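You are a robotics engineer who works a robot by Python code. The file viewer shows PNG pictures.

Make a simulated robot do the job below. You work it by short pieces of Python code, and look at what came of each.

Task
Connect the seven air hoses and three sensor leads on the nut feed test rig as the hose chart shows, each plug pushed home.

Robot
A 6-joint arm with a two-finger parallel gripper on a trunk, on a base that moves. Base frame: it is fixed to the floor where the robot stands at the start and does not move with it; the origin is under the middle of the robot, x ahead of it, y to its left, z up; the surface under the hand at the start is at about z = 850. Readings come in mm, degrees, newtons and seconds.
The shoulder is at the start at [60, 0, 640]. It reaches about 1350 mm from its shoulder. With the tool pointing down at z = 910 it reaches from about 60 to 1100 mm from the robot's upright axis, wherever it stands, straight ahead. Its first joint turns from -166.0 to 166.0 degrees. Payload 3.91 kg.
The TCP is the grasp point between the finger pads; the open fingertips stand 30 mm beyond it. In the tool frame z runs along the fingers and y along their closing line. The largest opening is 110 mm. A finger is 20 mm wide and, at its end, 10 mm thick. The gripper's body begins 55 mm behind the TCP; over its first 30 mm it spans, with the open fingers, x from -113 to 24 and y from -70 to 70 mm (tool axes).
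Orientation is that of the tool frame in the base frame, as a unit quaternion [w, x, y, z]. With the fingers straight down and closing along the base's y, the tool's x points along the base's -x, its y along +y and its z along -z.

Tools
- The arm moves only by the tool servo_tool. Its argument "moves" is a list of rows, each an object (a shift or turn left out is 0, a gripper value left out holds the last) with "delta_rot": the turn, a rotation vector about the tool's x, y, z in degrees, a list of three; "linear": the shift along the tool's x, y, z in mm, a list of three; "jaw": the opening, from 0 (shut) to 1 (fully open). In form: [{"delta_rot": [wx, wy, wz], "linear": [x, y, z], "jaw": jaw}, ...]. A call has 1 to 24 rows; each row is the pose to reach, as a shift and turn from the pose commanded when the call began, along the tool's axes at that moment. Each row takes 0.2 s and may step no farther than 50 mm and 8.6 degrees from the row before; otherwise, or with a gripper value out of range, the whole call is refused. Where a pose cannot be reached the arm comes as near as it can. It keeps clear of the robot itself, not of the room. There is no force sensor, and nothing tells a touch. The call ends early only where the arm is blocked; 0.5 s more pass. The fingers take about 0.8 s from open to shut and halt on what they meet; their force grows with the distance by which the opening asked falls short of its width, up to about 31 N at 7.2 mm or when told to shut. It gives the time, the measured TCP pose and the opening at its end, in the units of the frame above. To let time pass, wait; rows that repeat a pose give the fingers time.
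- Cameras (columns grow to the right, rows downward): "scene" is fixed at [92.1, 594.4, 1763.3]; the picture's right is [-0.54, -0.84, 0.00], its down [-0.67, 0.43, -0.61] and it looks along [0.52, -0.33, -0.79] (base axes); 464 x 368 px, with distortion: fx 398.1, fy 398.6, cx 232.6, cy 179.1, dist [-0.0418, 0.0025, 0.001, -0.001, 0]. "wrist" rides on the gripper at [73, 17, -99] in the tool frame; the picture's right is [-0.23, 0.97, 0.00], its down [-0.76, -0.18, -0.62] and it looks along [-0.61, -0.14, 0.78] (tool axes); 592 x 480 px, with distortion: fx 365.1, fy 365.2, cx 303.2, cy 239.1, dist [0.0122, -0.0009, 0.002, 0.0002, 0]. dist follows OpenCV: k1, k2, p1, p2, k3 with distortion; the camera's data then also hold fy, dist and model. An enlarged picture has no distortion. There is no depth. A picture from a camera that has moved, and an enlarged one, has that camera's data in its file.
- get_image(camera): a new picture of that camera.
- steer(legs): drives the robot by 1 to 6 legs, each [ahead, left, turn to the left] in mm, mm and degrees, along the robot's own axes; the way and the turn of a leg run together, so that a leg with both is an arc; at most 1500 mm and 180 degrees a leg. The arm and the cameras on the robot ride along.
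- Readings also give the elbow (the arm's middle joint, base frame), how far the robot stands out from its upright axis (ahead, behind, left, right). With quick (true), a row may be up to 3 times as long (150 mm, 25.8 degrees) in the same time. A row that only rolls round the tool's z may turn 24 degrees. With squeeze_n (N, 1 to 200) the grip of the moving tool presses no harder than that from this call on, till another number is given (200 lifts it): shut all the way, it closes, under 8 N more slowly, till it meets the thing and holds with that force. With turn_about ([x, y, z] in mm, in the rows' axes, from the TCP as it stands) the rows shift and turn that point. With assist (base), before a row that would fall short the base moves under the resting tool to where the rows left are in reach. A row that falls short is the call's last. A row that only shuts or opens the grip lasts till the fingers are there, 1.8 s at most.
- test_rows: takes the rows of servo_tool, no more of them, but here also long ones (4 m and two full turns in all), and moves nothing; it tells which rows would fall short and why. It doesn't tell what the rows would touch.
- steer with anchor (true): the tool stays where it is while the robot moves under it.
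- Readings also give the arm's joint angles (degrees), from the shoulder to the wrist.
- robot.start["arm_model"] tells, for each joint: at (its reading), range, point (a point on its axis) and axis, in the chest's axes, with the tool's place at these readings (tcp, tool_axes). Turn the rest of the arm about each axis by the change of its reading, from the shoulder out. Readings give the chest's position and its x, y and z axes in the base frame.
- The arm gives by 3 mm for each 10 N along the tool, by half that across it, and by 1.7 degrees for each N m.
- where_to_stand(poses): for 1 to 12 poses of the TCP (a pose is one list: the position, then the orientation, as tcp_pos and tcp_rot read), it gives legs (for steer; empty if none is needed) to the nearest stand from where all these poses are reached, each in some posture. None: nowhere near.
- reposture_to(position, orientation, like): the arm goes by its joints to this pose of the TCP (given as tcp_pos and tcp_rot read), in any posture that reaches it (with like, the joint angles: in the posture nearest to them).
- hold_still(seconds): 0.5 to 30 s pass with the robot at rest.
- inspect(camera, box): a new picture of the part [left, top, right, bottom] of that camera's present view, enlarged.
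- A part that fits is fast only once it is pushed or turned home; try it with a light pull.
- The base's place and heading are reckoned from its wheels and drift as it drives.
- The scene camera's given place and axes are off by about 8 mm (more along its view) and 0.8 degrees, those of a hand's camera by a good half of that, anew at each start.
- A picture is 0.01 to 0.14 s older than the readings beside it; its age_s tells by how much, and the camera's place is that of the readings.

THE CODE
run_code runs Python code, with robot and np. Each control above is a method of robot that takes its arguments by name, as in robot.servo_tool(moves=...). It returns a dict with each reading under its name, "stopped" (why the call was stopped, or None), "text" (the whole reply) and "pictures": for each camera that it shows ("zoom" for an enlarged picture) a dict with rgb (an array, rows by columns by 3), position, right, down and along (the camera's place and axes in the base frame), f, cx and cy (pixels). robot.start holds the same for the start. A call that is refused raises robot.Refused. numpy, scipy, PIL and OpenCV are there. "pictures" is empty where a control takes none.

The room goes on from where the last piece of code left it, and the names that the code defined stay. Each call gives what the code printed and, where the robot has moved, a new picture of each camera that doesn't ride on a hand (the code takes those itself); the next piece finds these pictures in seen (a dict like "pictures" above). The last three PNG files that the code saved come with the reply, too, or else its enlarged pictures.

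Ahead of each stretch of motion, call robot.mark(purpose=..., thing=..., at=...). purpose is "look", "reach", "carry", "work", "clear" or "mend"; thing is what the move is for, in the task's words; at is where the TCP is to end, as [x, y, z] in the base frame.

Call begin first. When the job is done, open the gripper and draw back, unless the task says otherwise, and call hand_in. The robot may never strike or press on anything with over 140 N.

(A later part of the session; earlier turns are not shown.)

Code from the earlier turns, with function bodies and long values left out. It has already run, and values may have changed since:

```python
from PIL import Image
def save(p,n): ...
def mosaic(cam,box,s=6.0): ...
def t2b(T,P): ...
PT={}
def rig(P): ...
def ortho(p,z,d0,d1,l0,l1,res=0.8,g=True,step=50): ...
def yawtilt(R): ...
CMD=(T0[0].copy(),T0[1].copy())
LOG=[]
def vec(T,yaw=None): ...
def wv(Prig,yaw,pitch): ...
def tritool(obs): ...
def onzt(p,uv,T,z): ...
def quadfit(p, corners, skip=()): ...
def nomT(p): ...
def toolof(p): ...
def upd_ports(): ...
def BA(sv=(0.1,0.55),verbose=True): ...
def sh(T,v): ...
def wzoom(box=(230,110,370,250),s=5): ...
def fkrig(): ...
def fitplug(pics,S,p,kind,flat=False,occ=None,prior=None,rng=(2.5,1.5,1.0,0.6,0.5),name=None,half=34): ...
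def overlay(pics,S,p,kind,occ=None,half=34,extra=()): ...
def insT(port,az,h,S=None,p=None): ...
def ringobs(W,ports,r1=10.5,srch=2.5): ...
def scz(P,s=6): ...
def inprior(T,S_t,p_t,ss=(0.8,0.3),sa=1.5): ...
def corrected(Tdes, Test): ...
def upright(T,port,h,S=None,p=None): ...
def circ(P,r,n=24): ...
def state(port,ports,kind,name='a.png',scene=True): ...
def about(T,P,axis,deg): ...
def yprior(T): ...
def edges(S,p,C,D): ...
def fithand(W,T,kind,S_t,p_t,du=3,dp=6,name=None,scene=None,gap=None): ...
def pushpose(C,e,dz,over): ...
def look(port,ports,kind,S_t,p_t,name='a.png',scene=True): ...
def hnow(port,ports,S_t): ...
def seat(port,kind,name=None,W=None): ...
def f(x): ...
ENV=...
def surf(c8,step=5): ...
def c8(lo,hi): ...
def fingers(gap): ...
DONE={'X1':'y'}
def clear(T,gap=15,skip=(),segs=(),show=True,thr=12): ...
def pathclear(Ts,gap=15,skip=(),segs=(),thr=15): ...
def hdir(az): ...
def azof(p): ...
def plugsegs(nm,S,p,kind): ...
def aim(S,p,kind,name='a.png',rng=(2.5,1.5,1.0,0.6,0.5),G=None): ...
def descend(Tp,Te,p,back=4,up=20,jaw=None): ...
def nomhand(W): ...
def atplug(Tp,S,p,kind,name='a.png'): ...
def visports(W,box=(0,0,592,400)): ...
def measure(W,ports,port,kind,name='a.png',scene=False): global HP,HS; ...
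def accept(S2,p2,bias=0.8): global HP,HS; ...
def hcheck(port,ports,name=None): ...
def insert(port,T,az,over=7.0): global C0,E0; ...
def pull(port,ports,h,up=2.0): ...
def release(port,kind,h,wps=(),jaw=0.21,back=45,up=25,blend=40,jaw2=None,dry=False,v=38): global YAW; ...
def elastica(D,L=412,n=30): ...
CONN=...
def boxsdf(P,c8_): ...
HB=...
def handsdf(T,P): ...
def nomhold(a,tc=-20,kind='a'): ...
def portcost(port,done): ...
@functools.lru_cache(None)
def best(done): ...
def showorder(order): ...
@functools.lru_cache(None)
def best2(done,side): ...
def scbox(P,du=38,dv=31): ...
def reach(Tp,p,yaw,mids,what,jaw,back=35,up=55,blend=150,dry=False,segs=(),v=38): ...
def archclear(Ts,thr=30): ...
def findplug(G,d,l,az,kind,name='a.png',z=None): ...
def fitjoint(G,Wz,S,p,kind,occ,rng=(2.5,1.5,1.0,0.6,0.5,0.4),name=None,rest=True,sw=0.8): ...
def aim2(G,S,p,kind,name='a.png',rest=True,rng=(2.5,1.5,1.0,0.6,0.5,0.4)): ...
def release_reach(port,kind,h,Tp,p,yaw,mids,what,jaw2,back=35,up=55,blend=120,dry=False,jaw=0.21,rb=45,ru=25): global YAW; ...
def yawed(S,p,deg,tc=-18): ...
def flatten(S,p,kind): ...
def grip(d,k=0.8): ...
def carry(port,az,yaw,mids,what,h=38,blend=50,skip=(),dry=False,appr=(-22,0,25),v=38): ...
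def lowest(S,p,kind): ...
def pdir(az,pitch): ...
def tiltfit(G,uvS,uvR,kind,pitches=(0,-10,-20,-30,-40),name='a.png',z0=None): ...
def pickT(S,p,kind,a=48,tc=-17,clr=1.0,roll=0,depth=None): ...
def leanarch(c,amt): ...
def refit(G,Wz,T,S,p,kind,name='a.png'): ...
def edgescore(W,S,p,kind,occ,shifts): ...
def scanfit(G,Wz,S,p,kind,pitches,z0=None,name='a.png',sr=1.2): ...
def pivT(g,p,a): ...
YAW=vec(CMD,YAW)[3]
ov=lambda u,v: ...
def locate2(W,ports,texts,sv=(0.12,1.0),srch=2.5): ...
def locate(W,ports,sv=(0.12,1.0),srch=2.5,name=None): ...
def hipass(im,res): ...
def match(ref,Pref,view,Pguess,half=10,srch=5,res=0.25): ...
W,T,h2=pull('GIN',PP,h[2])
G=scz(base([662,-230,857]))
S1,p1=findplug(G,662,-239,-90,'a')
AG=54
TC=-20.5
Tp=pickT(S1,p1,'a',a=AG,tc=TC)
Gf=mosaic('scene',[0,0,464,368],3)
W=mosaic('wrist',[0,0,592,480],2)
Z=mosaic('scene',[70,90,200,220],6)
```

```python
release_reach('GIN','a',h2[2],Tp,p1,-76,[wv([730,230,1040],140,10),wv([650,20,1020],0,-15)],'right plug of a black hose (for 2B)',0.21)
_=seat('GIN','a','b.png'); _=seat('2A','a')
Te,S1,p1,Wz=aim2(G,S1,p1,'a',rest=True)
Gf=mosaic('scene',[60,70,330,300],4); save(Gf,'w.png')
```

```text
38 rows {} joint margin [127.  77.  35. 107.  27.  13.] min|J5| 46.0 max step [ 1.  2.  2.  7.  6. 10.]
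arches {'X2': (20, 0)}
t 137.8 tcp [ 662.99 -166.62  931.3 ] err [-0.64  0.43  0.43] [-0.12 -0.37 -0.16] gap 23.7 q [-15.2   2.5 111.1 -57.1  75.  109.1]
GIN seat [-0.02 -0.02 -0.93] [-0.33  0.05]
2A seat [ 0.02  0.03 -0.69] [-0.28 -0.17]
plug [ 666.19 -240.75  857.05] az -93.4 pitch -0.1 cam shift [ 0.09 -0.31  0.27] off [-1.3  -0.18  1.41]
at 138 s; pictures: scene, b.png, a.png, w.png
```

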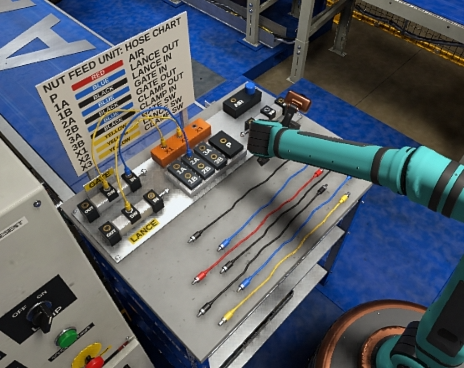

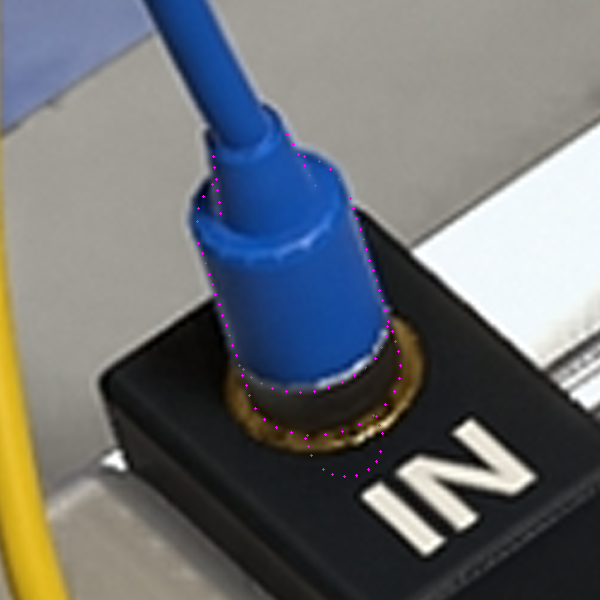

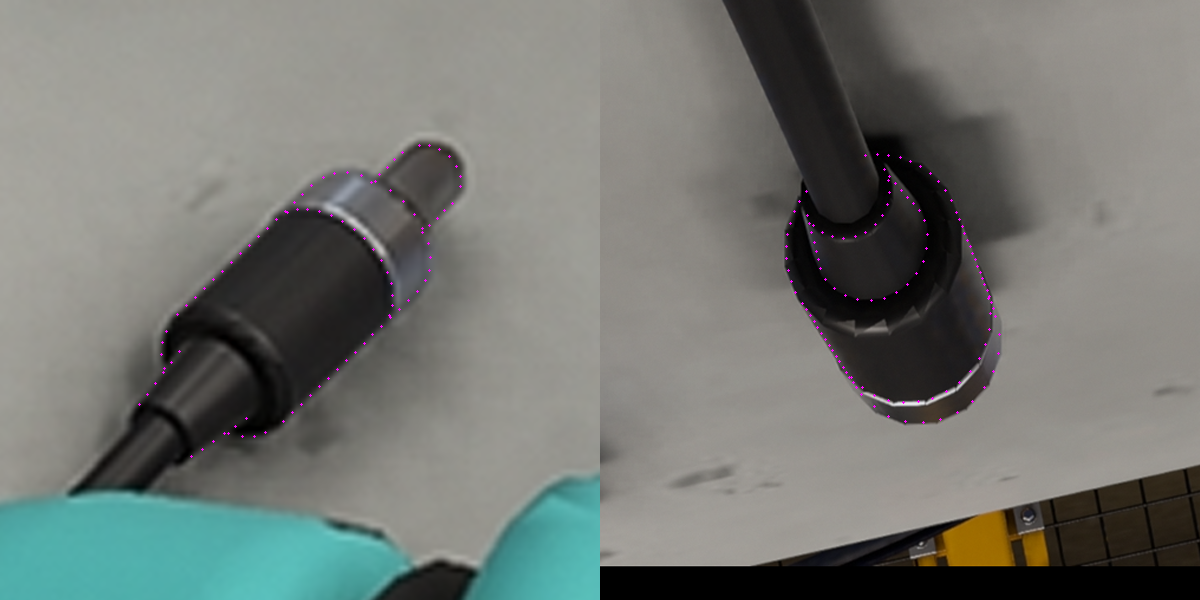

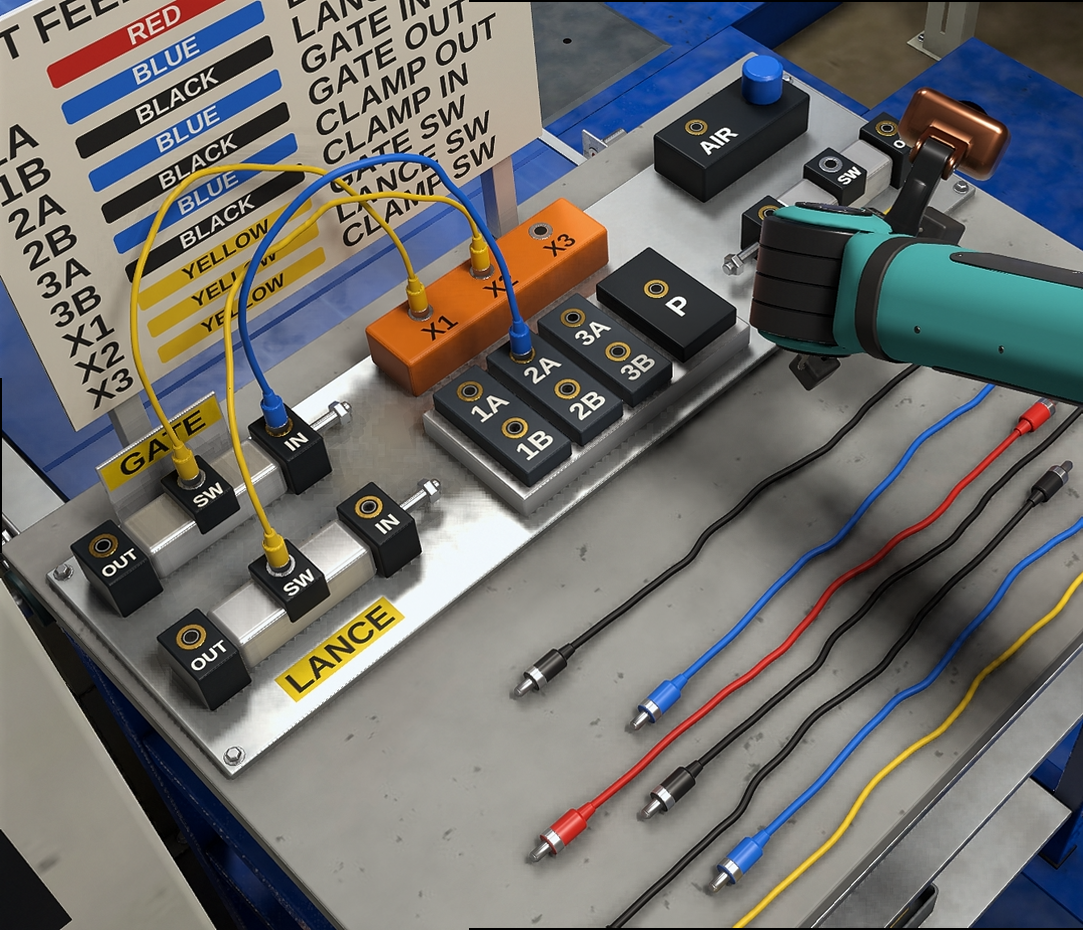

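```python
Tp=pickT(S1,p1,'a',a=AG,tc=TC); HS,HP=(S1-Tp[1])@Tp[0],p1@Tp[0]; print(HS,HP); clear(Tp,23)
for az in (-80,-70,-60,-45,-30): print(az,end=' '); clear(insT('2B',az,-1),14); archclear([insT('2B',az,0)],60)
descend(Tp,Te,p1); d=atplug(Tp,S1,p1,'a')
```

```text
[-7.15  0.   42.88] [-0.59  0.    0.81]
{('fing', 'table'): 0.7, ('cam', 'table'): 11.8}
-80 {('copper', 'Pblk'): 2.6, ('fing', 'valves'): 7.2}
arches {'2A': (23, 0)}
-70 {('copper', 'Pblk'): 6.4, ('fing', 'valves'): 7.2}
arches {'2A': (25, 0)}
-60 {('fing', 'valves'): 7.2, ('copper', 'Pblk'): 11.5}
arches {'2A': (27, 0)}
-45 {('fing', 'valves'): 7.2}
arches {'2A': (32, 0)}
-30 {('fing', 'valves'): 7.2}
arches {'2A': (38, 0)}
t 139.2 tcp [ 662.7  -201.26  875.9 ] err [-2.49  0.53  0.76] [-0.16 -0.16 -0.41] gap 23.7 q [-11.9   4.7 114.7 -59.3  69.5 112.2]
plug is off by (side, up) 0.44 -0.08 dir [-0.31 -0.64 -0.23]
at 139 s; pictures: scene, a.png
```

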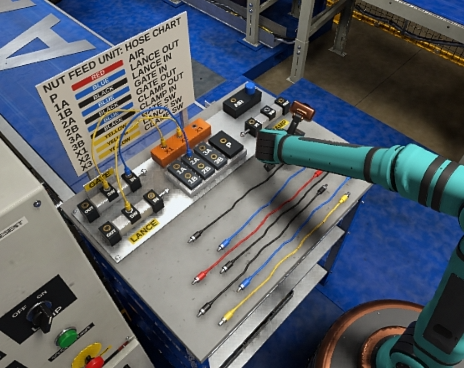

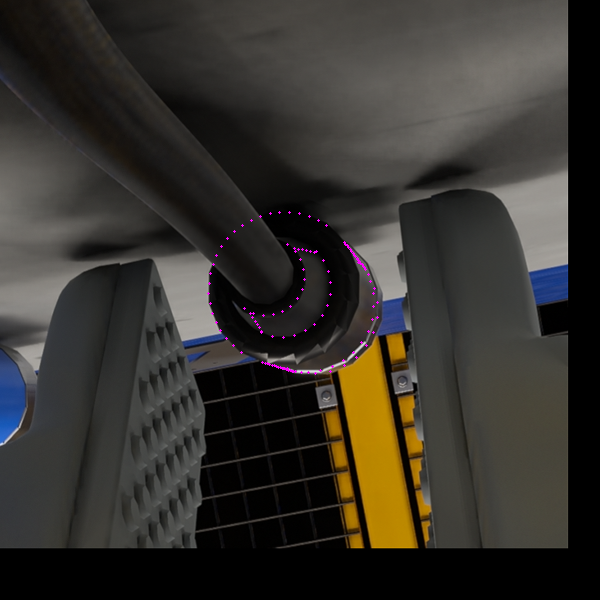

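```python
grip(d)
Wz=wzoom(); T=nomhand(Wz); S2,p2=fithand(Wz,T,'a',HS,HP,name='a.png')
c=vec(CMD,YAW)
mids=[c+[0,0,65,0,0,10],wv([700,-130,1030],-85,-10),wv([760,0,1030],-97,25)]
carry('2B',-65,-101,mids,'black hose plug',dry=True,appr=(-10,-10,25))
for i,(Cm,Ms,q) in enumerate(LOG): print(i,rig(Cm[1]).round(),yawtilt(Cm[0]).round(), end=' | ')
```

```text
t 139.8 tcp [ 664.83 -200.96  875.2 ] err [-0.71  0.8   0.13] [-0.42 -0.24 -0.45] gap 13.2 q [-11.9   4.7 114.6 -59.3  69.5 112.2]
grid a 54.0 u -0.90 y 0.3 score 2.68 (alt a 51.0: 2.29) -> a 54.2 S [-7.72  0.16 42.22] side -0.3
15 rows {} joint margin [152.  87.  34. 108.  29.  64.] min|J5| 66.0 max step [2. 1. 5. 9. 5. 7.]
arches {'2A': (20, 14)}
[[ 666. -202.  893.  -73.   -0.  -51.]
 [ 672. -188.  957.  -75.   -0.  -37.]
 [ 687. -157.  996.  -80.   -0.  -23.]
 [ 704. -121. 1027.  -86.   -0.   -8.]
 [ 729.  -68. 1030.  -91.    0.    7.]
 [ 754.  -12. 1029.  -96.    0.   21.]
 [ 779.   51. 1004. -100.    0.   31.]
 [ 797.   69.  974. -101.    0.   36.]]
{('fing', 'valves'): 7.2, ('copper', 'Pblk'): 8.9}
arches {'2A': (26, 0)}
0 [ 650. -115. 1005.] [-45.   0. -25.] | 1 [685. -93. 923.] [-77.   0. -48.] | 2 [ 686. -136.  877.] [-77.   0. -51.] | 3 [ 687. -136.  877.] [-77.   0. -51.] | 4 [ 687. -136.  877.] [-77.   0. -51.] | 5 [ 686. -136.  877.] [-77.   0. -51.] | 6 [ 790.  -40. 1005.] [-95.   0.   0.] | 7 [922.  97. 972.] [-126.    0.   40.] | 8 [922.  99. 945.] [-126.   -0.   40.] | 9 [922.  99. 927.] [-126.   -0.   39.] | 10 [922.  99. 936.] [-126.   -0.   39.] | 11 [924. 101. 938.] [-126.   -0.   33.] | 12 [922. 100. 938.] [-126.   -0.   33.] | 13 [924. 101. 928.] [-126.   -0.   33.] | 14 [924. 101. 925.] [-126.   -0.   33.] | 15 [922.  99. 936.] [-126.   -0.   33.] | 16 [ 898.   78. 1009.] [-126.   -0.   33.]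 | 17 [ 732.  172. 1047.] [ 7.  0. -3.] | 18 [713. 283. 932.] [142.   0. -52.] | 19 [692. 311. 877.] [142.  -0. -52.] | 20 [692. 311. 877.] [142.  -0. -52.] | 21 [903. 323. 978.] [-169.    0.   38.] | 22 [907. 322. 934.] [-169.   -0.   38.] | 23 [907. 322. 931.] [-169.   -0.   38.] | 24 [904. 323. 944.] [-169.   -0.   38.] | 25 [ 720.  200. 1050.] [140.   0.   0.] | 26 [ 653.   65. 1016.] [ 30.   0. -13.] | 27 [643. -75. 931.] [-77.   0. -54.] | 28 [ 640. -111.  876.] [-77.  -0. -54.] | 29 [ 638. -111.  876.] [-77.  -0. -54.] | 30 [ 638. -111.  876.] [-77.  -0. -54.] | 31 [927.  35. 975.] [-109.    0.   36.] | 32 [927.  37. 929.] [-109.   -0.   37.] | 33 [926.  34. 938.] [-109.   -0.   37.] | 34 [ 748.   83. 1052.] [-25.   0.   2.] | 35 [719. 269. 933.] [154.   0. -46.] | 36 [691. 291. 878.] [155.  -0. -46.] | 37 [691. 291. 879.] [155.  -0. -46.] | 38 [803. 326. 974.] [-178.   -0.   44.] | 39 [806. 325. 928.] [-178.   -0.   42.] | 40 [803. 325. 939.] [-178.   -0.   42.] | 41 [ 691.  225. 1028.] [110.   0.   5.] | 42 [712. -38. 933.] [-72.   0. -45.] | 43 [712. -74. 879.] [-72.  -0. -45.] | 44 [714. -74. 878.] [-72.  -0. -45.] | 45 [832.  79. 968.] [-146.    0.   45.] | 46 [835.  80. 922.] [-146.   -0.   47.] | 47 [832.  79. 931.] [-146.   -0.   47.] | 48 [ 692.  169. 1021.] [-21.   0.   1.] | 49 [730. 372. 929.] [159. -10. -36.] | 50 [726. 375. 886.] [160. -10. -35.] | 51 [714. 386. 886.] [156.  -8. -35.] | 52 [714. 386. 926.] [156.  -8. -35.] | 53 [710. 398. 884.] [148.  -0. -32.] | 54 [706. 375. 876.] [119.   0. -54.] | 55 [706. 375. 876.] [119.   0. -54.] | 56 [705. 385. 877.] [131.  -0. -54.] | 57 [705. 390. 878.] [136.   0. -51.] | 58 [705. 390. 878.] [136.   0. -51.] | 59 [906. 250. 972.] [-162.    0.   33.] | 60 [908. 251. 927.] [-162.   -0.   33.] | 61 [905. 250.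 937.] [-162.   -0.   33.] | 62 [ 710.  178. 1035.] [105.   0.   4.] | 63 [ 664. -167.  931.] [-73.   0. -54.] | 64 [ 665. -202.  875.] [-73.  -0. -54.] | 65 [ 666. -202.  875.] [-73.  -0. -54.] |
at 140 s; pictures: scene, a.png
```

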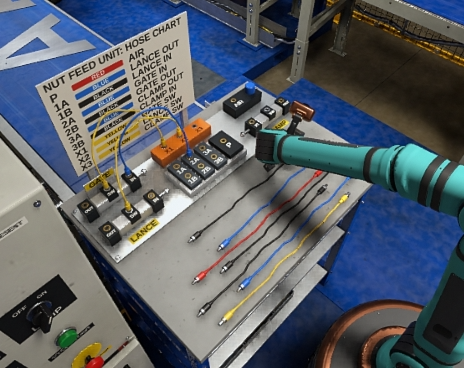

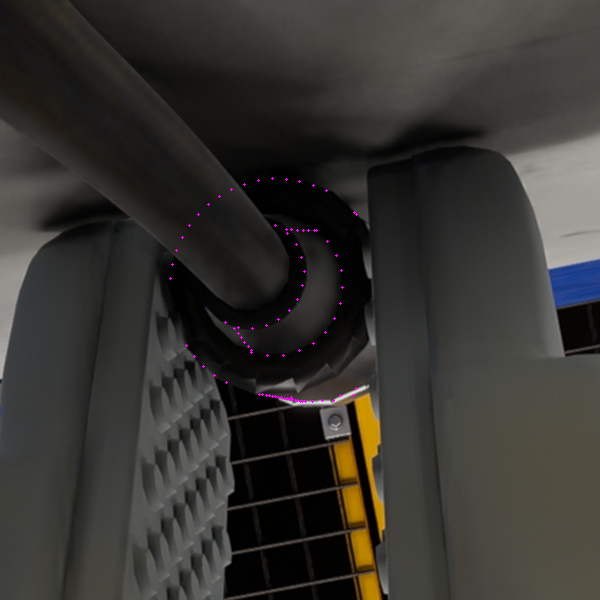

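```python
accept(S2,p2,bias=0.5)
mids=[c+[0,0,65,0,0,10],wv([720,-140,1040],-85,-8),wv([785,-10,1050],-97,25)]
W,PP=carry('2B',-65,-101,mids,'black hose plug',appr=(-8,-8,25),blend=70)
Gf=mosaic('scene',[60,70,330,300],4); save(Gf,'w.png')
```

```text
15 rows {} joint margin [152.  87.  34. 108.  27.  64.] min|J5| 66.0 max step [2. 1. 5. 9. 5. 7.]
arches {'2A': (20, 14)}
t 143.3 tcp [795.79  70.6  974.2 ] err [-1.44 -0.1   0.1 ] [-0.06 -0.09 -0.29] gap 13.1 q [-12.1   9.1  93.4  35.4  66.1 102. ]
{'1A': 10.3, '3A': 10.3, '1B': 10.3}
at 143 s; pictures: scene, b.png, w.png
```

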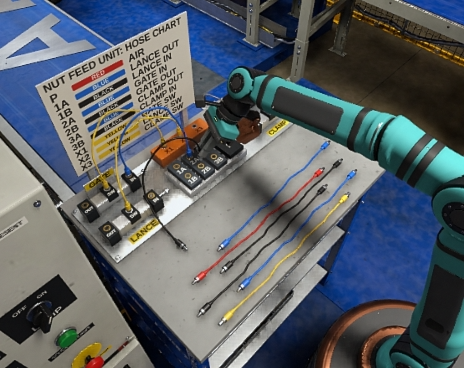

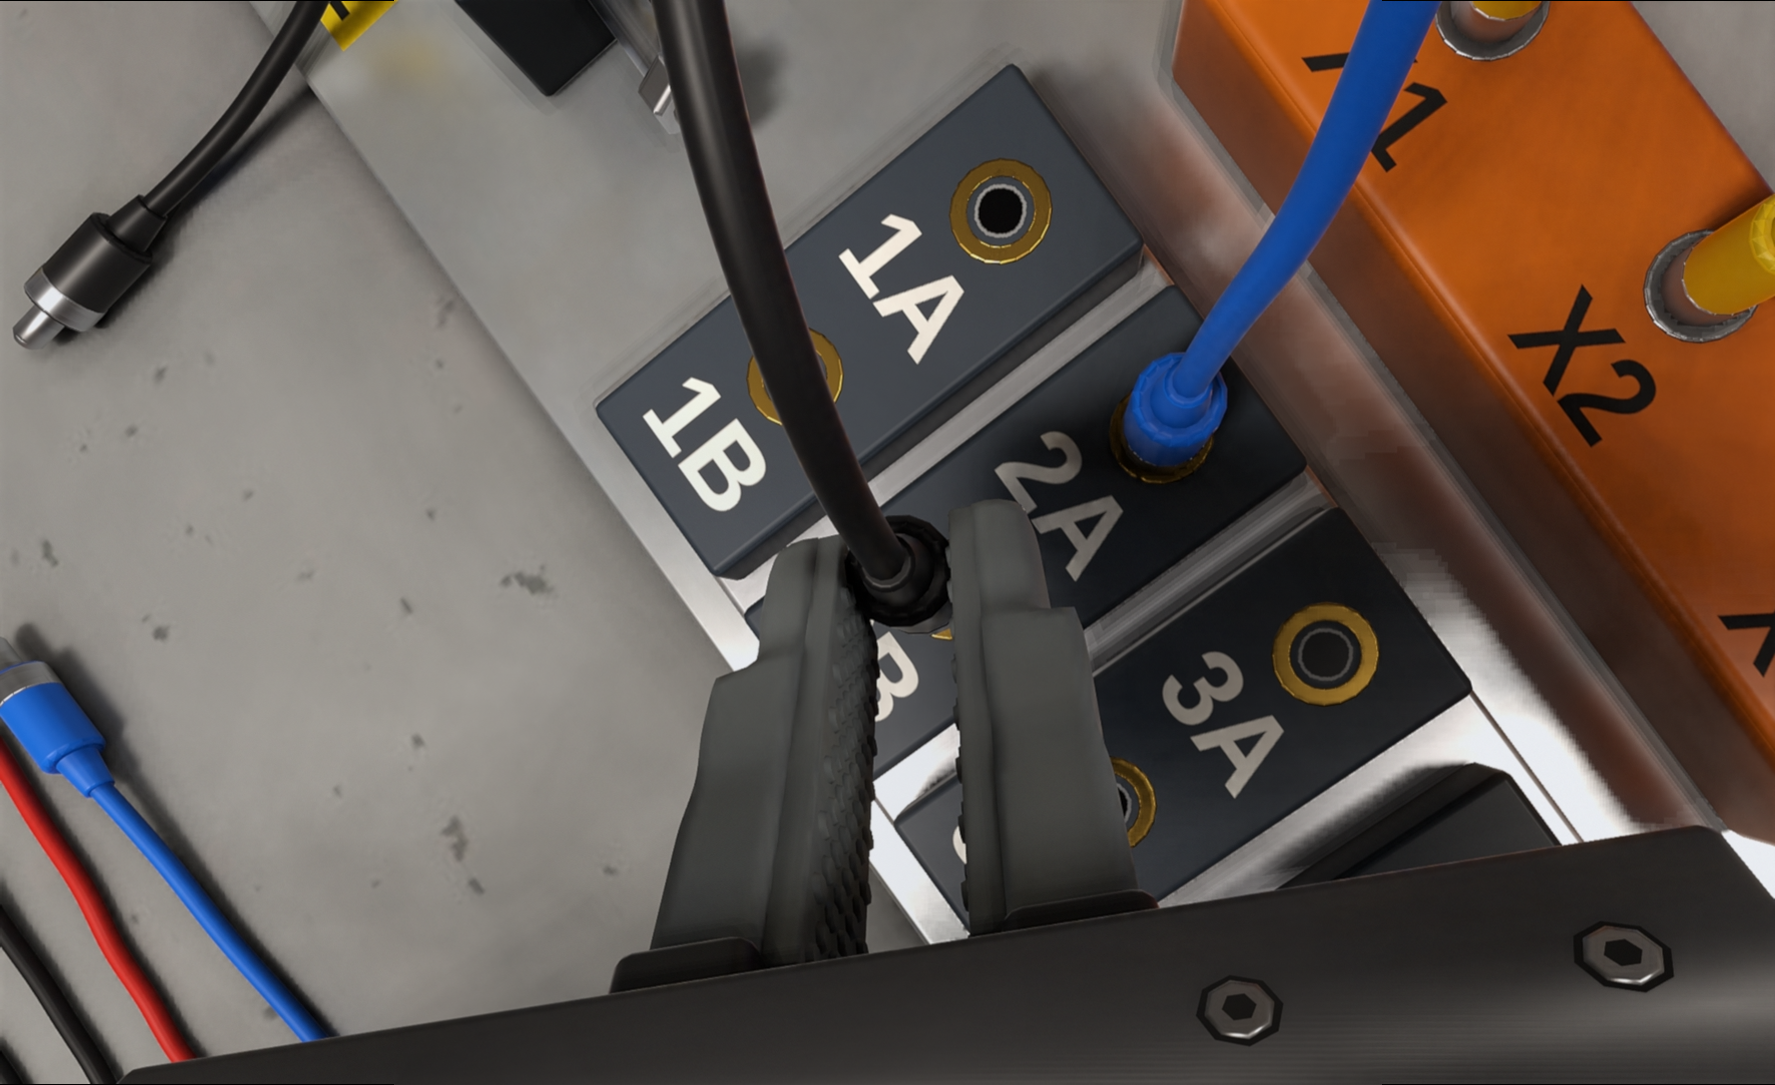

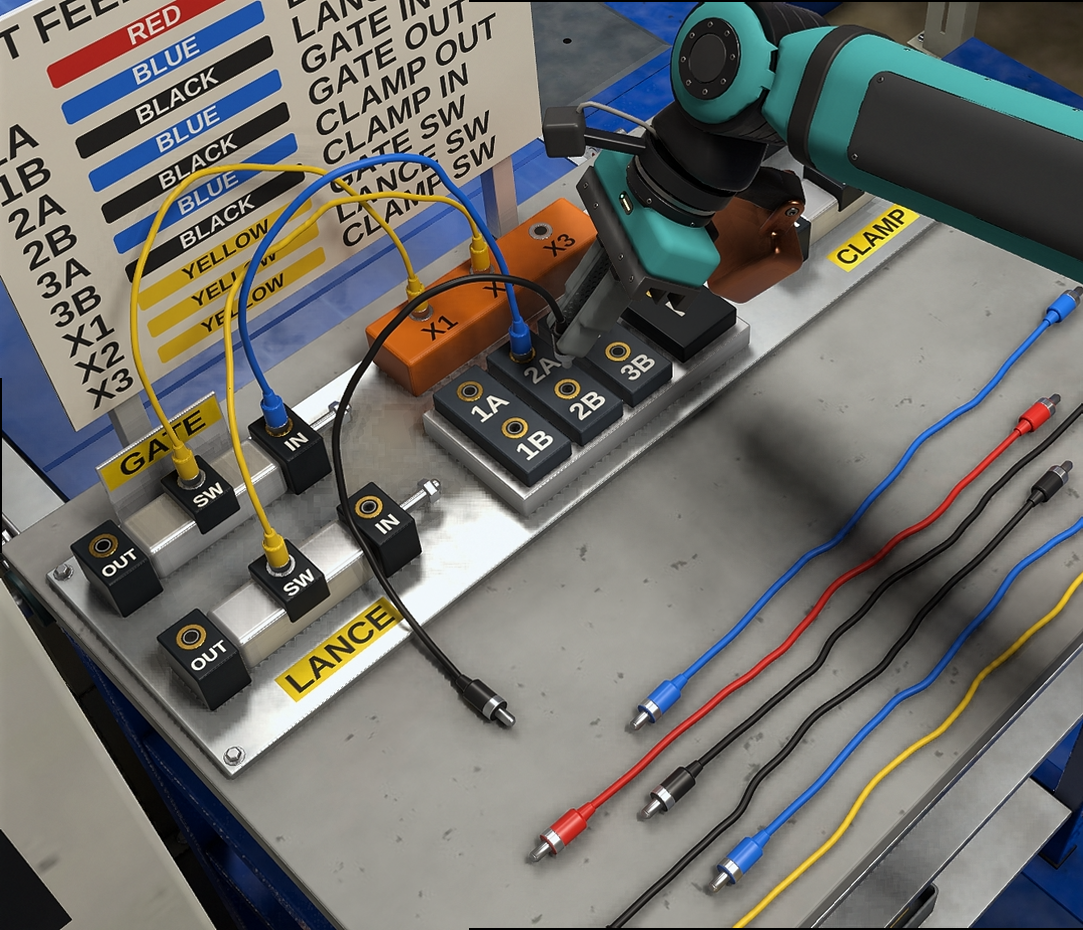

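```python
PP={'1A':10.3,'3A':10.3,'b1':(786,137,0,11)}
T,S2,p2,Wz=measure(W,PP,'2B','a')
def hsof(a,tc,kind='a',flip=False):
    Tt=pickT(np.zeros(3),np.array([1.,0,0]),kind,a=a,tc=tc)
    if flip:
        R=Tt[0]@np.diag([-1,-1,1.]); corner=t2b(Tt,np.array([10,0,30.])); Tt=(R,corner-R@np.array([-10,0,30.]))
    return (-Tt[1])@Tt[0],np.array([1.,0,0])@Tt[0]
for a in (36,40,44,48,52):
    hs,hp=hsof(a,-21)
    for az in (-10,0,10,20,30,40):
        o=clear(insT('GOUT',az,-1,hs,hp),14,show=False); k=sorted(o.items(),key=lambda kv:kv[1])[:3]; print(a,az,[(x,round(y,1)) for x,y in k])
G=mosaic('scene',[90,150,230,290],6); save(ortho(G,857,560,860,150,450,0.4),'b.png')
```

```text
dv [-0.01 -0.04 -0.04  0.45 -0.07 -0.99] {'1A': (5.99, 0.03), '3A': (6.11, 0.03), 'b1': (0.97, 0.3)}
off [-2.51 -0.85  0.97] [-0.1  -0.32 -0.17] nominal a 54.7 [-7.72  0.16 42.22]
grid a 51.7 u 0.10 y 0.0 score 2.48 (alt a 55.4: 2.46) -> a 52.0 S [-8.36  0.03 42.09] side 0.2
tip rel port: nominal [-0.68 -0.96 26.39] fit [-1.24 -1.97 26.13] tilt [-0.62 -2.62]
36 -10 [(('copper', 'lance'), -19.0), (('copper', 'lsw'), -14.4), (('copper', 'plug LSW'), -3.7)]
36 0 [(('copper', 'lance'), -16.7), (('copper', 'plate'), 0.5), (('fing', 'gate'), 3.3)]
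36 10 [(('copper', 'lance'), -13.0), (('wrist', 'cab'), -11.4), (('copper', 'plate'), 0.5)]
36 20 [(('wrist', 'cab'), -43.4), (('copper', 'lance'), -7.0), (('body', 'cab'), -6.1)]
36 30 [(('wrist', 'cab'), -73.4), (('body', 'cab'), -20.7), (('copper', 'cab'), -14.9)]
36 40 [(('wrist', 'cab'), -100.5), (('copper', 'cab'), -37.1), (('body', 'cab'), -32.1)]
40 -10 [(('copper', 'lance'), -13.5), (('copper', 'lsw'), -10.7), (('copper', 'plug LSW'), -2.7)]
40 0 [(('copper', 'lance'), -12.2), (('fing', 'gate'), 4.2), (('copper', 'lsw'), 4.4)]
40 10 [(('wrist', 'cab'), -9.7), (('copper', 'lance'), -9.0), (('fing', 'gate'), 4.2)]
40 20 [(('wrist', 'cab'), -40.1), (('copper', 'lance'), -4.9), (('body', 'cab'), -4.8)]
40 30 [(('wrist', 'cab'), -68.6), (('body', 'cab'), -18.9), (('copper', 'cab'), -15.8)]
40 40 [(('wrist', 'cab'), -94.3), (('copper', 'cab'), -38.2), (('body', 'cab'), -29.7)]
44 -10 [(('copper', 'lance'), -8.3), (('copper', 'lsw'), -6.4), (('copper', 'plug LSW'), -2.3)]
44 0 [(('copper', 'lance'), -8.3), (('copper', 'lsw'), 4.6), (('fing', 'gate'), 5.1)]
44 10 [(('wrist', 'cab'), -7.8), (('copper', 'lance'), -5.3), (('fing', 'gate'), 5.1)]
44 20 [(('wrist', 'cab'), -36.4), (('body', 'cab'), -3.3), (('copper', 'lance'), -0.3)]
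44 30 [(('wrist', 'cab'), -63.2), (('body', 'cab'), -16.7), (('copper', 'cab'), -16.2)]
44 40 [(('wrist', 'cab'), -87.4), (('copper', 'cab'), -38.8), (('body', 'cab'), -26.9)]
48 -10 [(('copper', 'lance'), -3.5), (('copper', 'plug LSW'), -2.4), (('copper', 'lsw'), -1.6)]
48 0 [(('copper', 'lance'), -3.5), (('fing', 'gate'), 6.1), (('copper', 'lsw'), 8.4)]
48 10 [(('wrist', 'cab'), -5.7), (('copper', 'lance'), -1.0), (('fing', 'gate'), 6.1)]
48 20 [(('wrist', 'cab'), -32.6), (('body', 'cab'), -1.6), (('copper', 'lance'), 3.7)]
48 30 [(('wrist', 'cab'), -57.6), (('copper', 'cab'), -16.2), (('body', 'cab'), -14.3)]
48 40 [(('wrist', 'cab'), -80.3), (('copper', 'cab'), -38.8), (('body', 'cab'), -23.8)]
52 -10 [(('copper', 'plug LSW'), -0.8), (('copper', 'lance'), 1.9), (('copper', 'lsw'), 4.5)]
52 0 [(('copper', 'lance'), 1.9), (('fing', 'gate'), 7.2), (('fing', 'sign'), 14.7)]
52 10 [(('wrist', 'cab'), -3.7), (('copper', 'lance'), 4.7), (('fing', 'gate'), 7.2)]
52 20 [(('wrist', 'cab'), -28.5), (('body', 'cab'), 0.2), (('fing', 'gate'), 7.2)]
52 30 [(('wrist', 'cab'), -51.6), (('copper', 'cab'), -15.8), (('body', 'cab'), -11.5)]
52 40 [(('wrist', 'cab'), -72.6), (('copper', 'cab'), -38.2), (('body', 'cab'), -20.3)]
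Traceback (most recent call last):
  File "code105", line 12, in <module>
    G=mosaic('scene',[90,150,230,290],6); save(ortho(G,857,560,860,150,450,0.4),'b.png')
                                          ~~~~^^^^^^^^^^^^^^^^^^^^^^^^^^^^^^^^^^^^^^^^^^
  File "code1", line 4, in save
    def save(p,n): Image.fromarray(np.asarray(p['rgb']).astype('uint8')).save(n)
                                              ~^^^^^^^
IndexError: only integers, slices (`:`), ellipsis (`...`), numpy.newaxis (`None`) and integer or boolean arrays are valid indices
at 143 s; pictures: a.png
```

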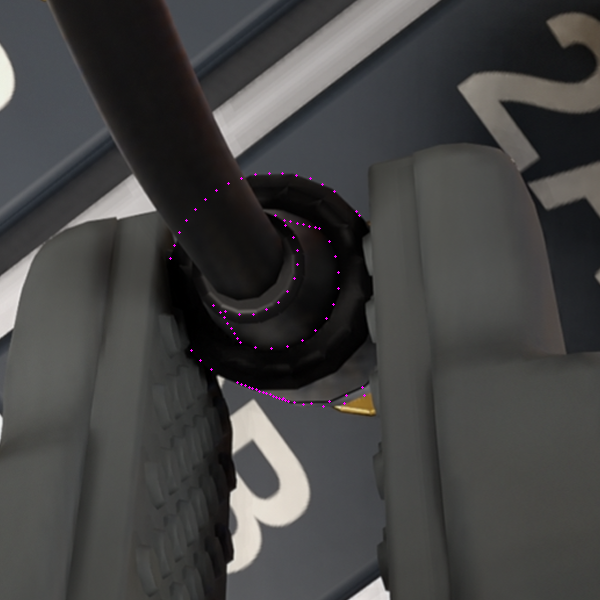

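```python
T,S2,p2,Wz=measure(W,{'1A':10.3,'3A':10.3},'2B','a',scene=True)
im=Wz['rgb'].astype(float); Image.fromarray(np.clip(255*(im/255)**0.5*1.3,0,255).astype('uint8')).resize((1184,960),Image.LANCZOS).save('w.png')
G=mosaic('scene',[90,150,230,290],6); o=ortho(G,857,560,860,150,450,0.4); (o if hasattr(o,'save') else Image.fromarray(o)).save('b.png')
```

```text
dv [-0.01 -0.02 -0.03  0.46 -0.09 -0.77] {'1A': (6.0, 0.03), '3A': (6.1, 0.02)}
off [-2.55 -0.87  1.19] [-0.1  -0.3  -0.16] nominal a 54.7 [-7.72  0.16 42.22]
grid a 51.7 u 0.10 y 0.0 score 2.46 (alt a 55.4: 2.45) -> a 52.0 S [-8.8  -0.09 42.82] side 0.2
tip rel port: nominal [-0.74 -0.98 26.61] fit [-1.4  -1.88 25.5 ] tilt [-0.71 -2.62]
at 143 s; pictures: a.png, w.png, b.png
```

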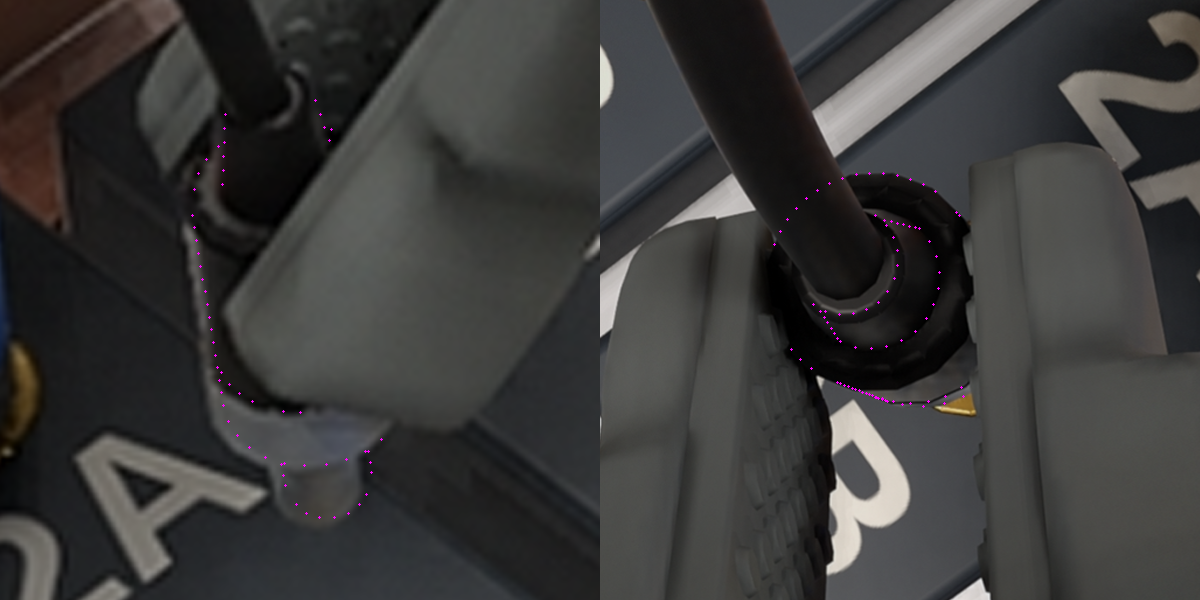

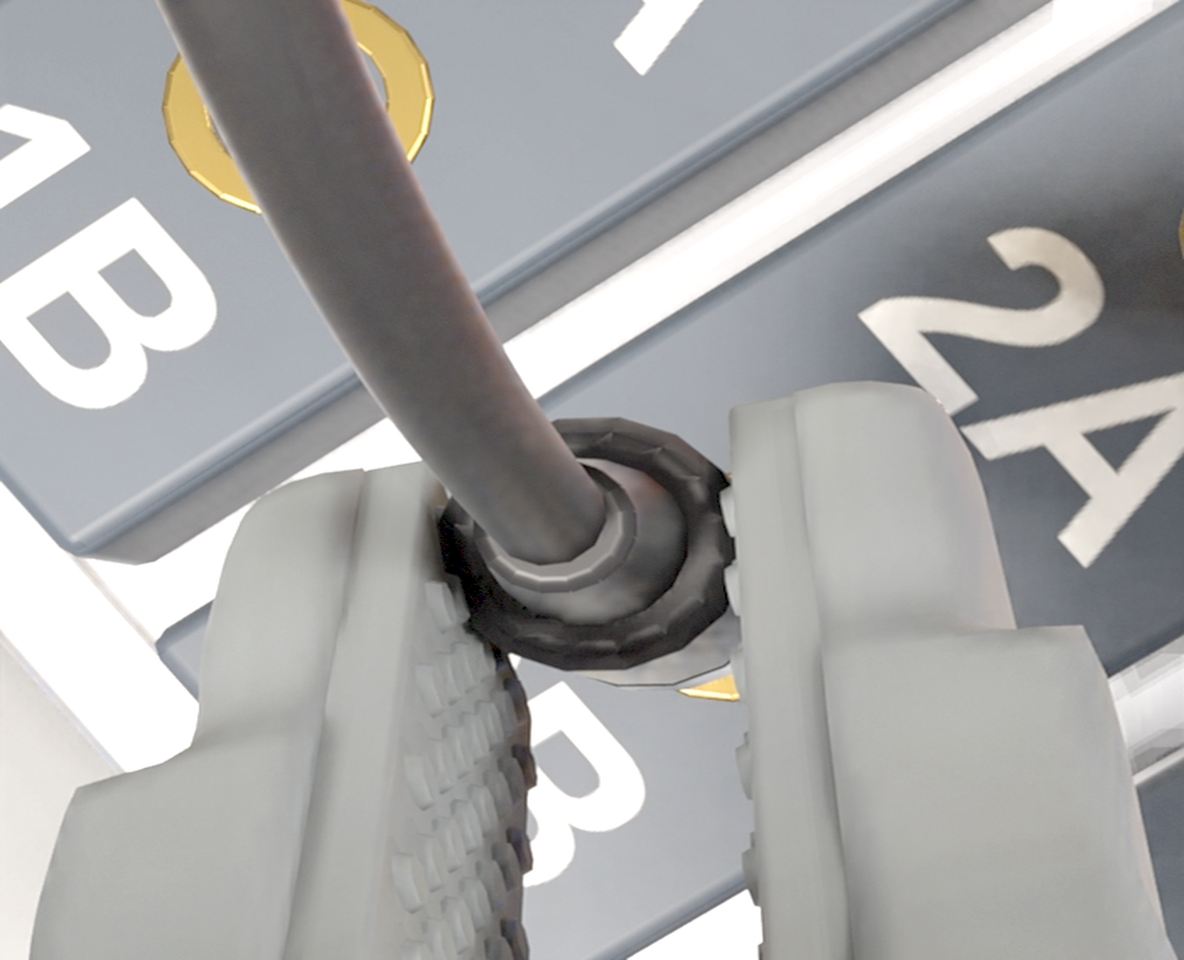

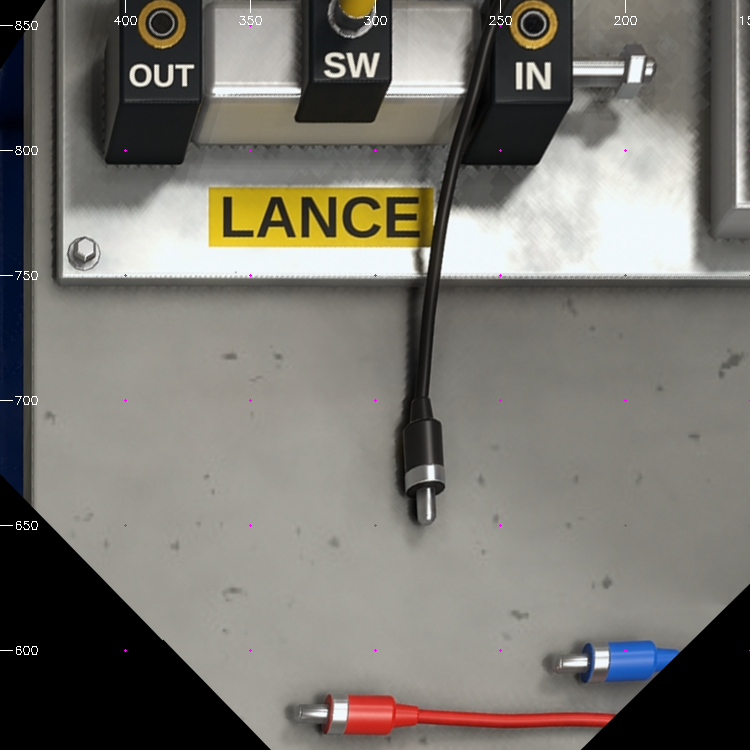

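```python
accept(np.array([-8.2,0.0,42.2]),p2,bias=1.1); PP={'1A':10.3,'3A':10.3}
print(rig(t2b(T,HS+12*HP)-PT['2B']))
insert('2B',T,-65)
W=mosaic('wrist',[0,0,592,360],3); save(W,'b.png'); print(visports(W))
W,T,h=hcheck('2B',PP)
```

```text
[-1.19 -1.58 26.35]
{}
t 145.2 tcp [797.12  70.17 936.9 ] err [-1.75 -2.44  8.64] [ 0.46 -0.43 -0.3 ] gap 13.1 q [-11.6   9.8  97.1  39.1  62.7  97.7]
{'1A': 10.3, '3A': 10.3, '1B': 10.3}
dv [ 0.05  0.01 -0.03 -0.07  1.05  0.03] {'1A': (5.3, 0.01), '3A': (7.5, 0.01)}
  h [0.34 0.57 0.84] defl [-3.22 -2.34  8.85] [ 0.38 -0.59 -0.18]
at 145 s; pictures: scene, b.png, w.png
```

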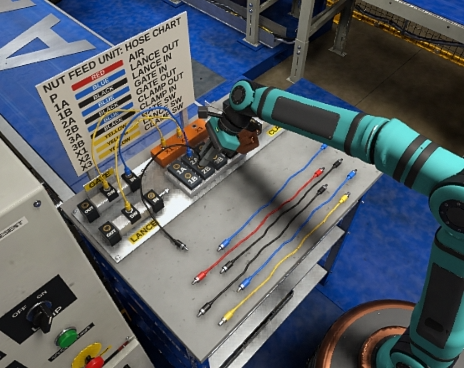

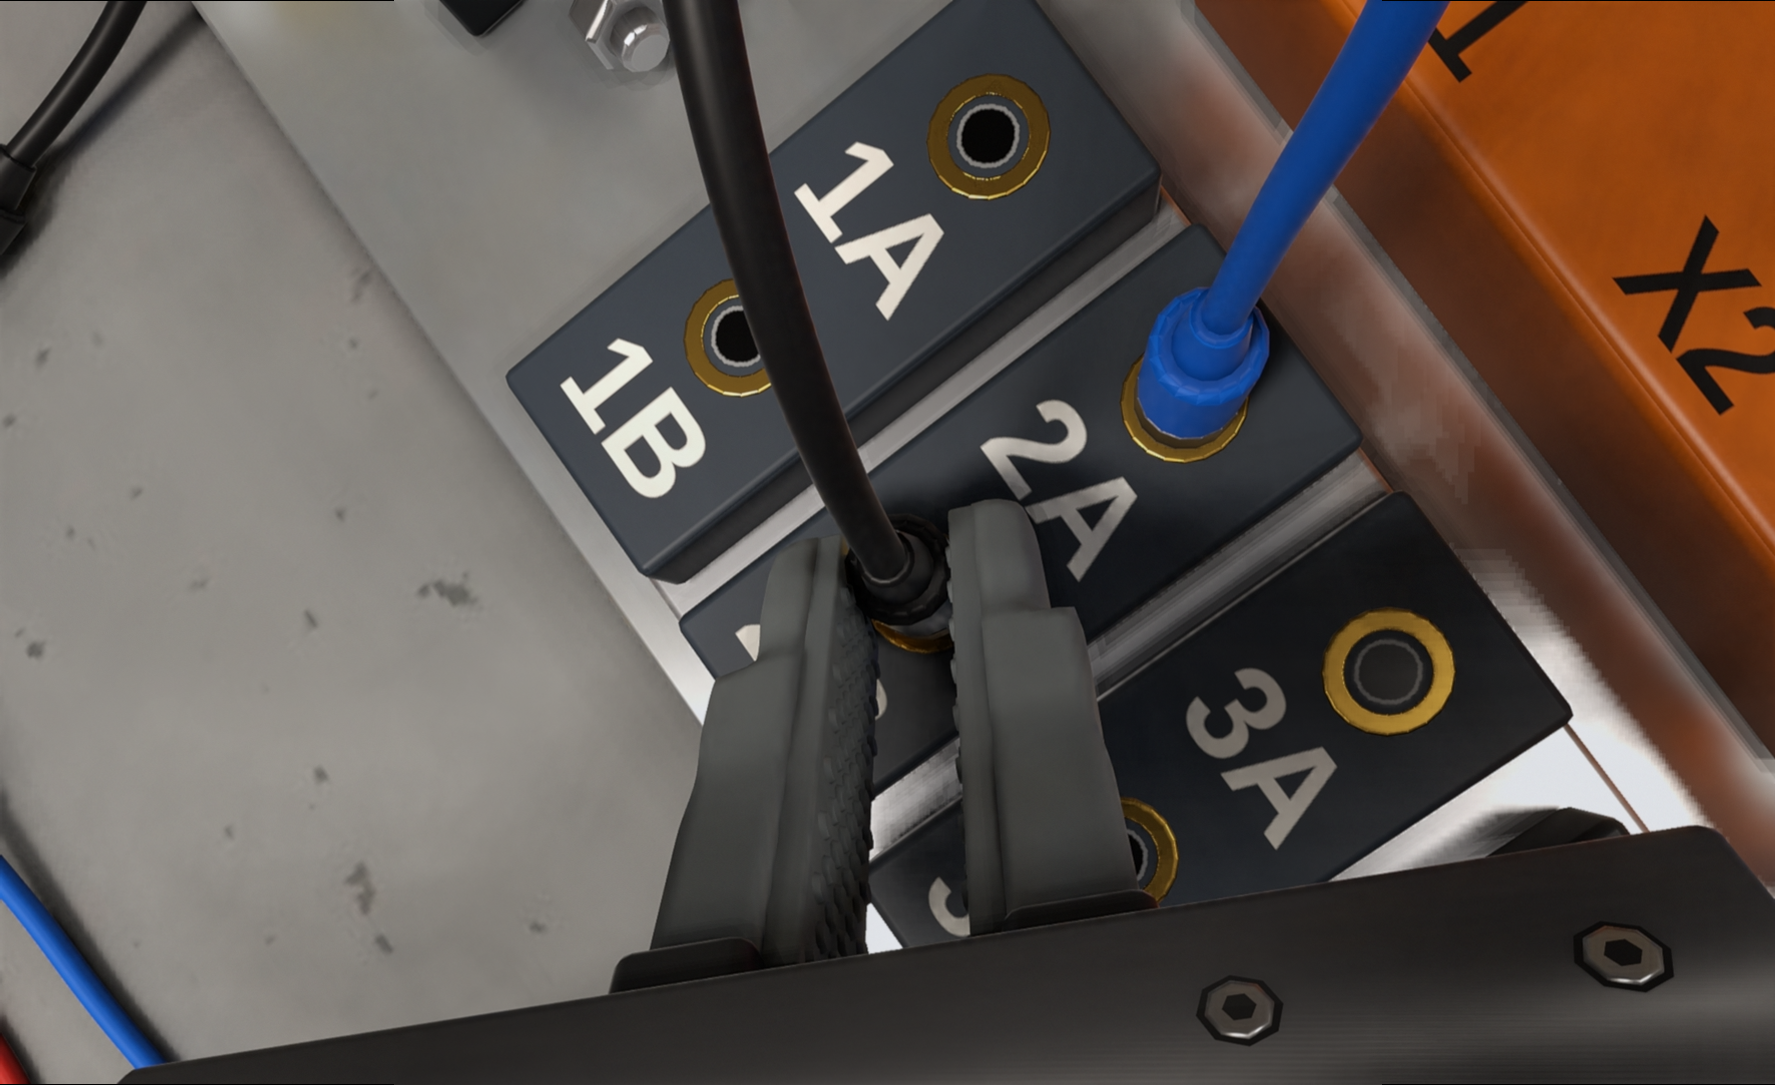

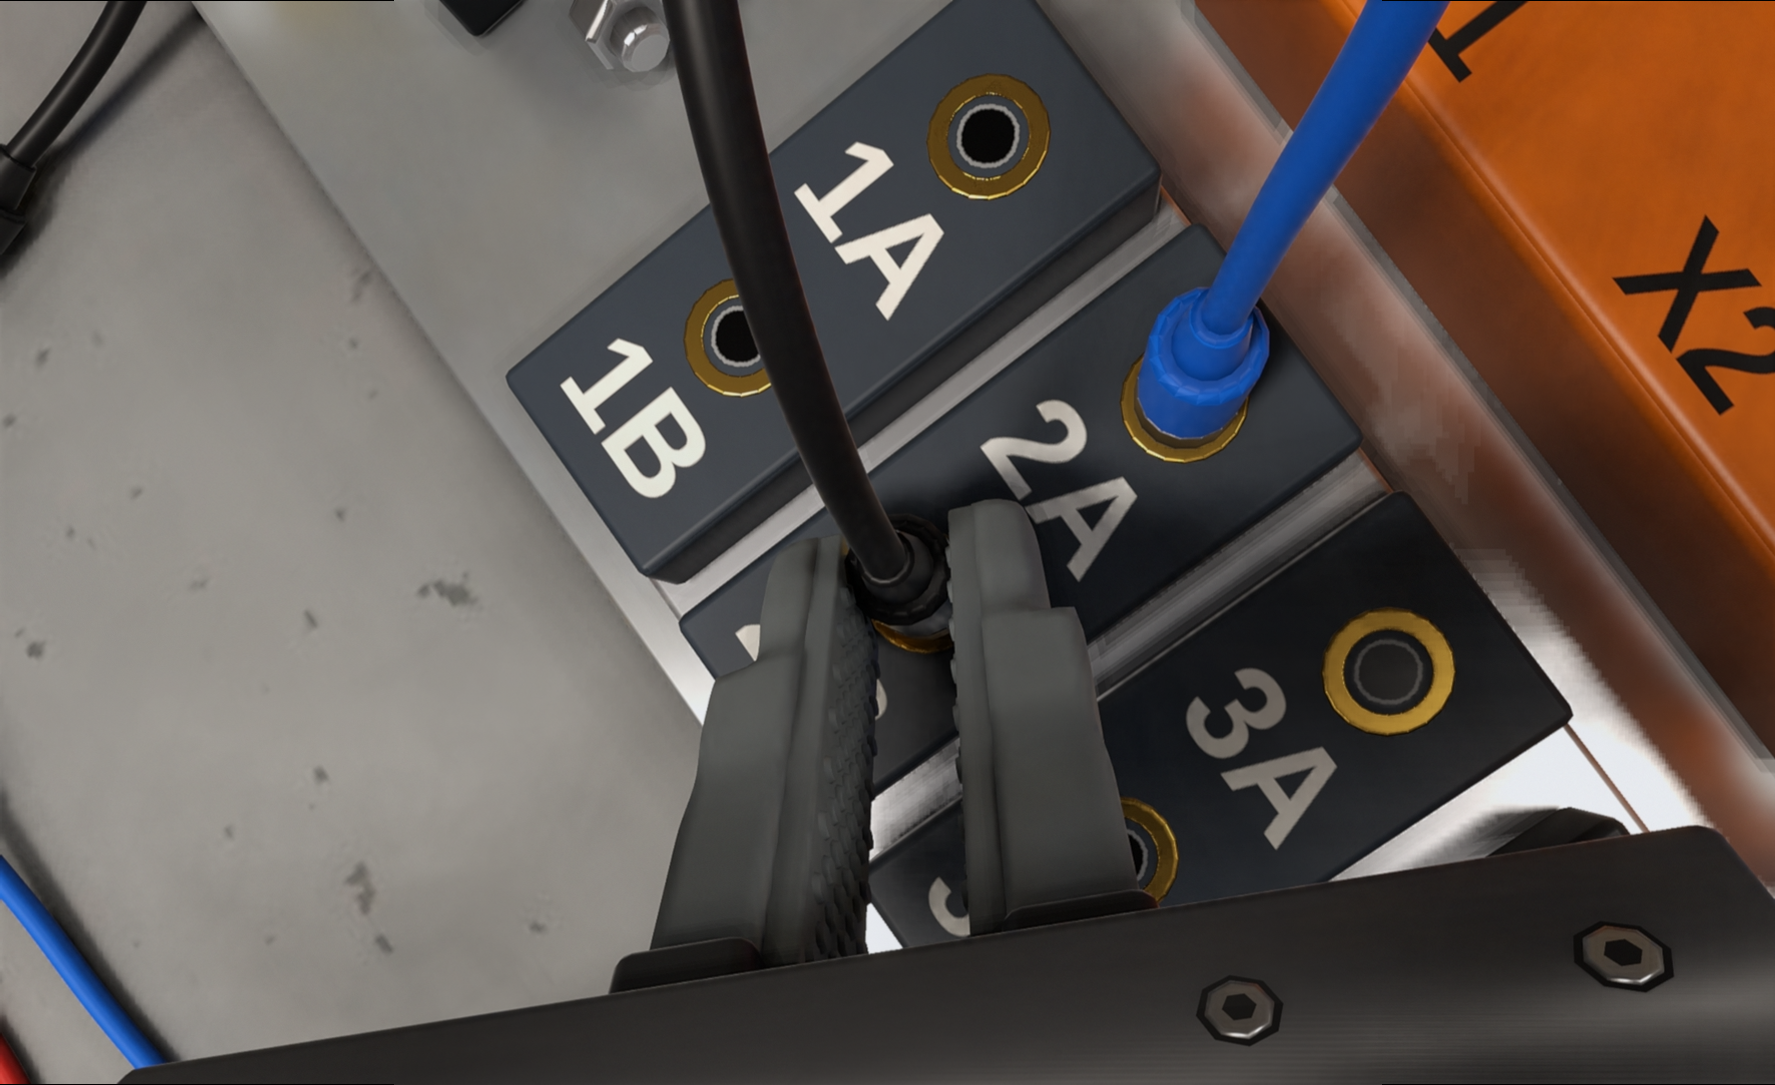

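```python
W,T,h2=pull('2B',PP,h[2])
G=mosaic('scene',[110,120,230,280],6); save(G,'w.png')
S1,p1=findplug(G,663,280,-175,'a')
Wf=mosaic('wrist',[0,0,592,480],2); save(Wf,'b.png')
```

```text
t 146.0 tcp [797.68  70.34 937.1 ] err [-0.17 -0.07 -1.  ] [ 0.09  0.16 -0.06] gap 13.1 q [-11.7   9.8  96.7  38.5  63.3  98.3]
dv [ 0.05 -0.02  0.03  0.33  1.16  0.8 ] {'1A': (5.4, 0.01), '3A': (7.1, 0.01)}
  h [0.37 0.59 0.88] defl [-1.76  0.04 -0.79] [ 0.14 -0.04 -0.09]
plug [661.07 279.85 857.05] az -149.2
at 146 s; pictures: scene, w.png, a.png, b.png
```

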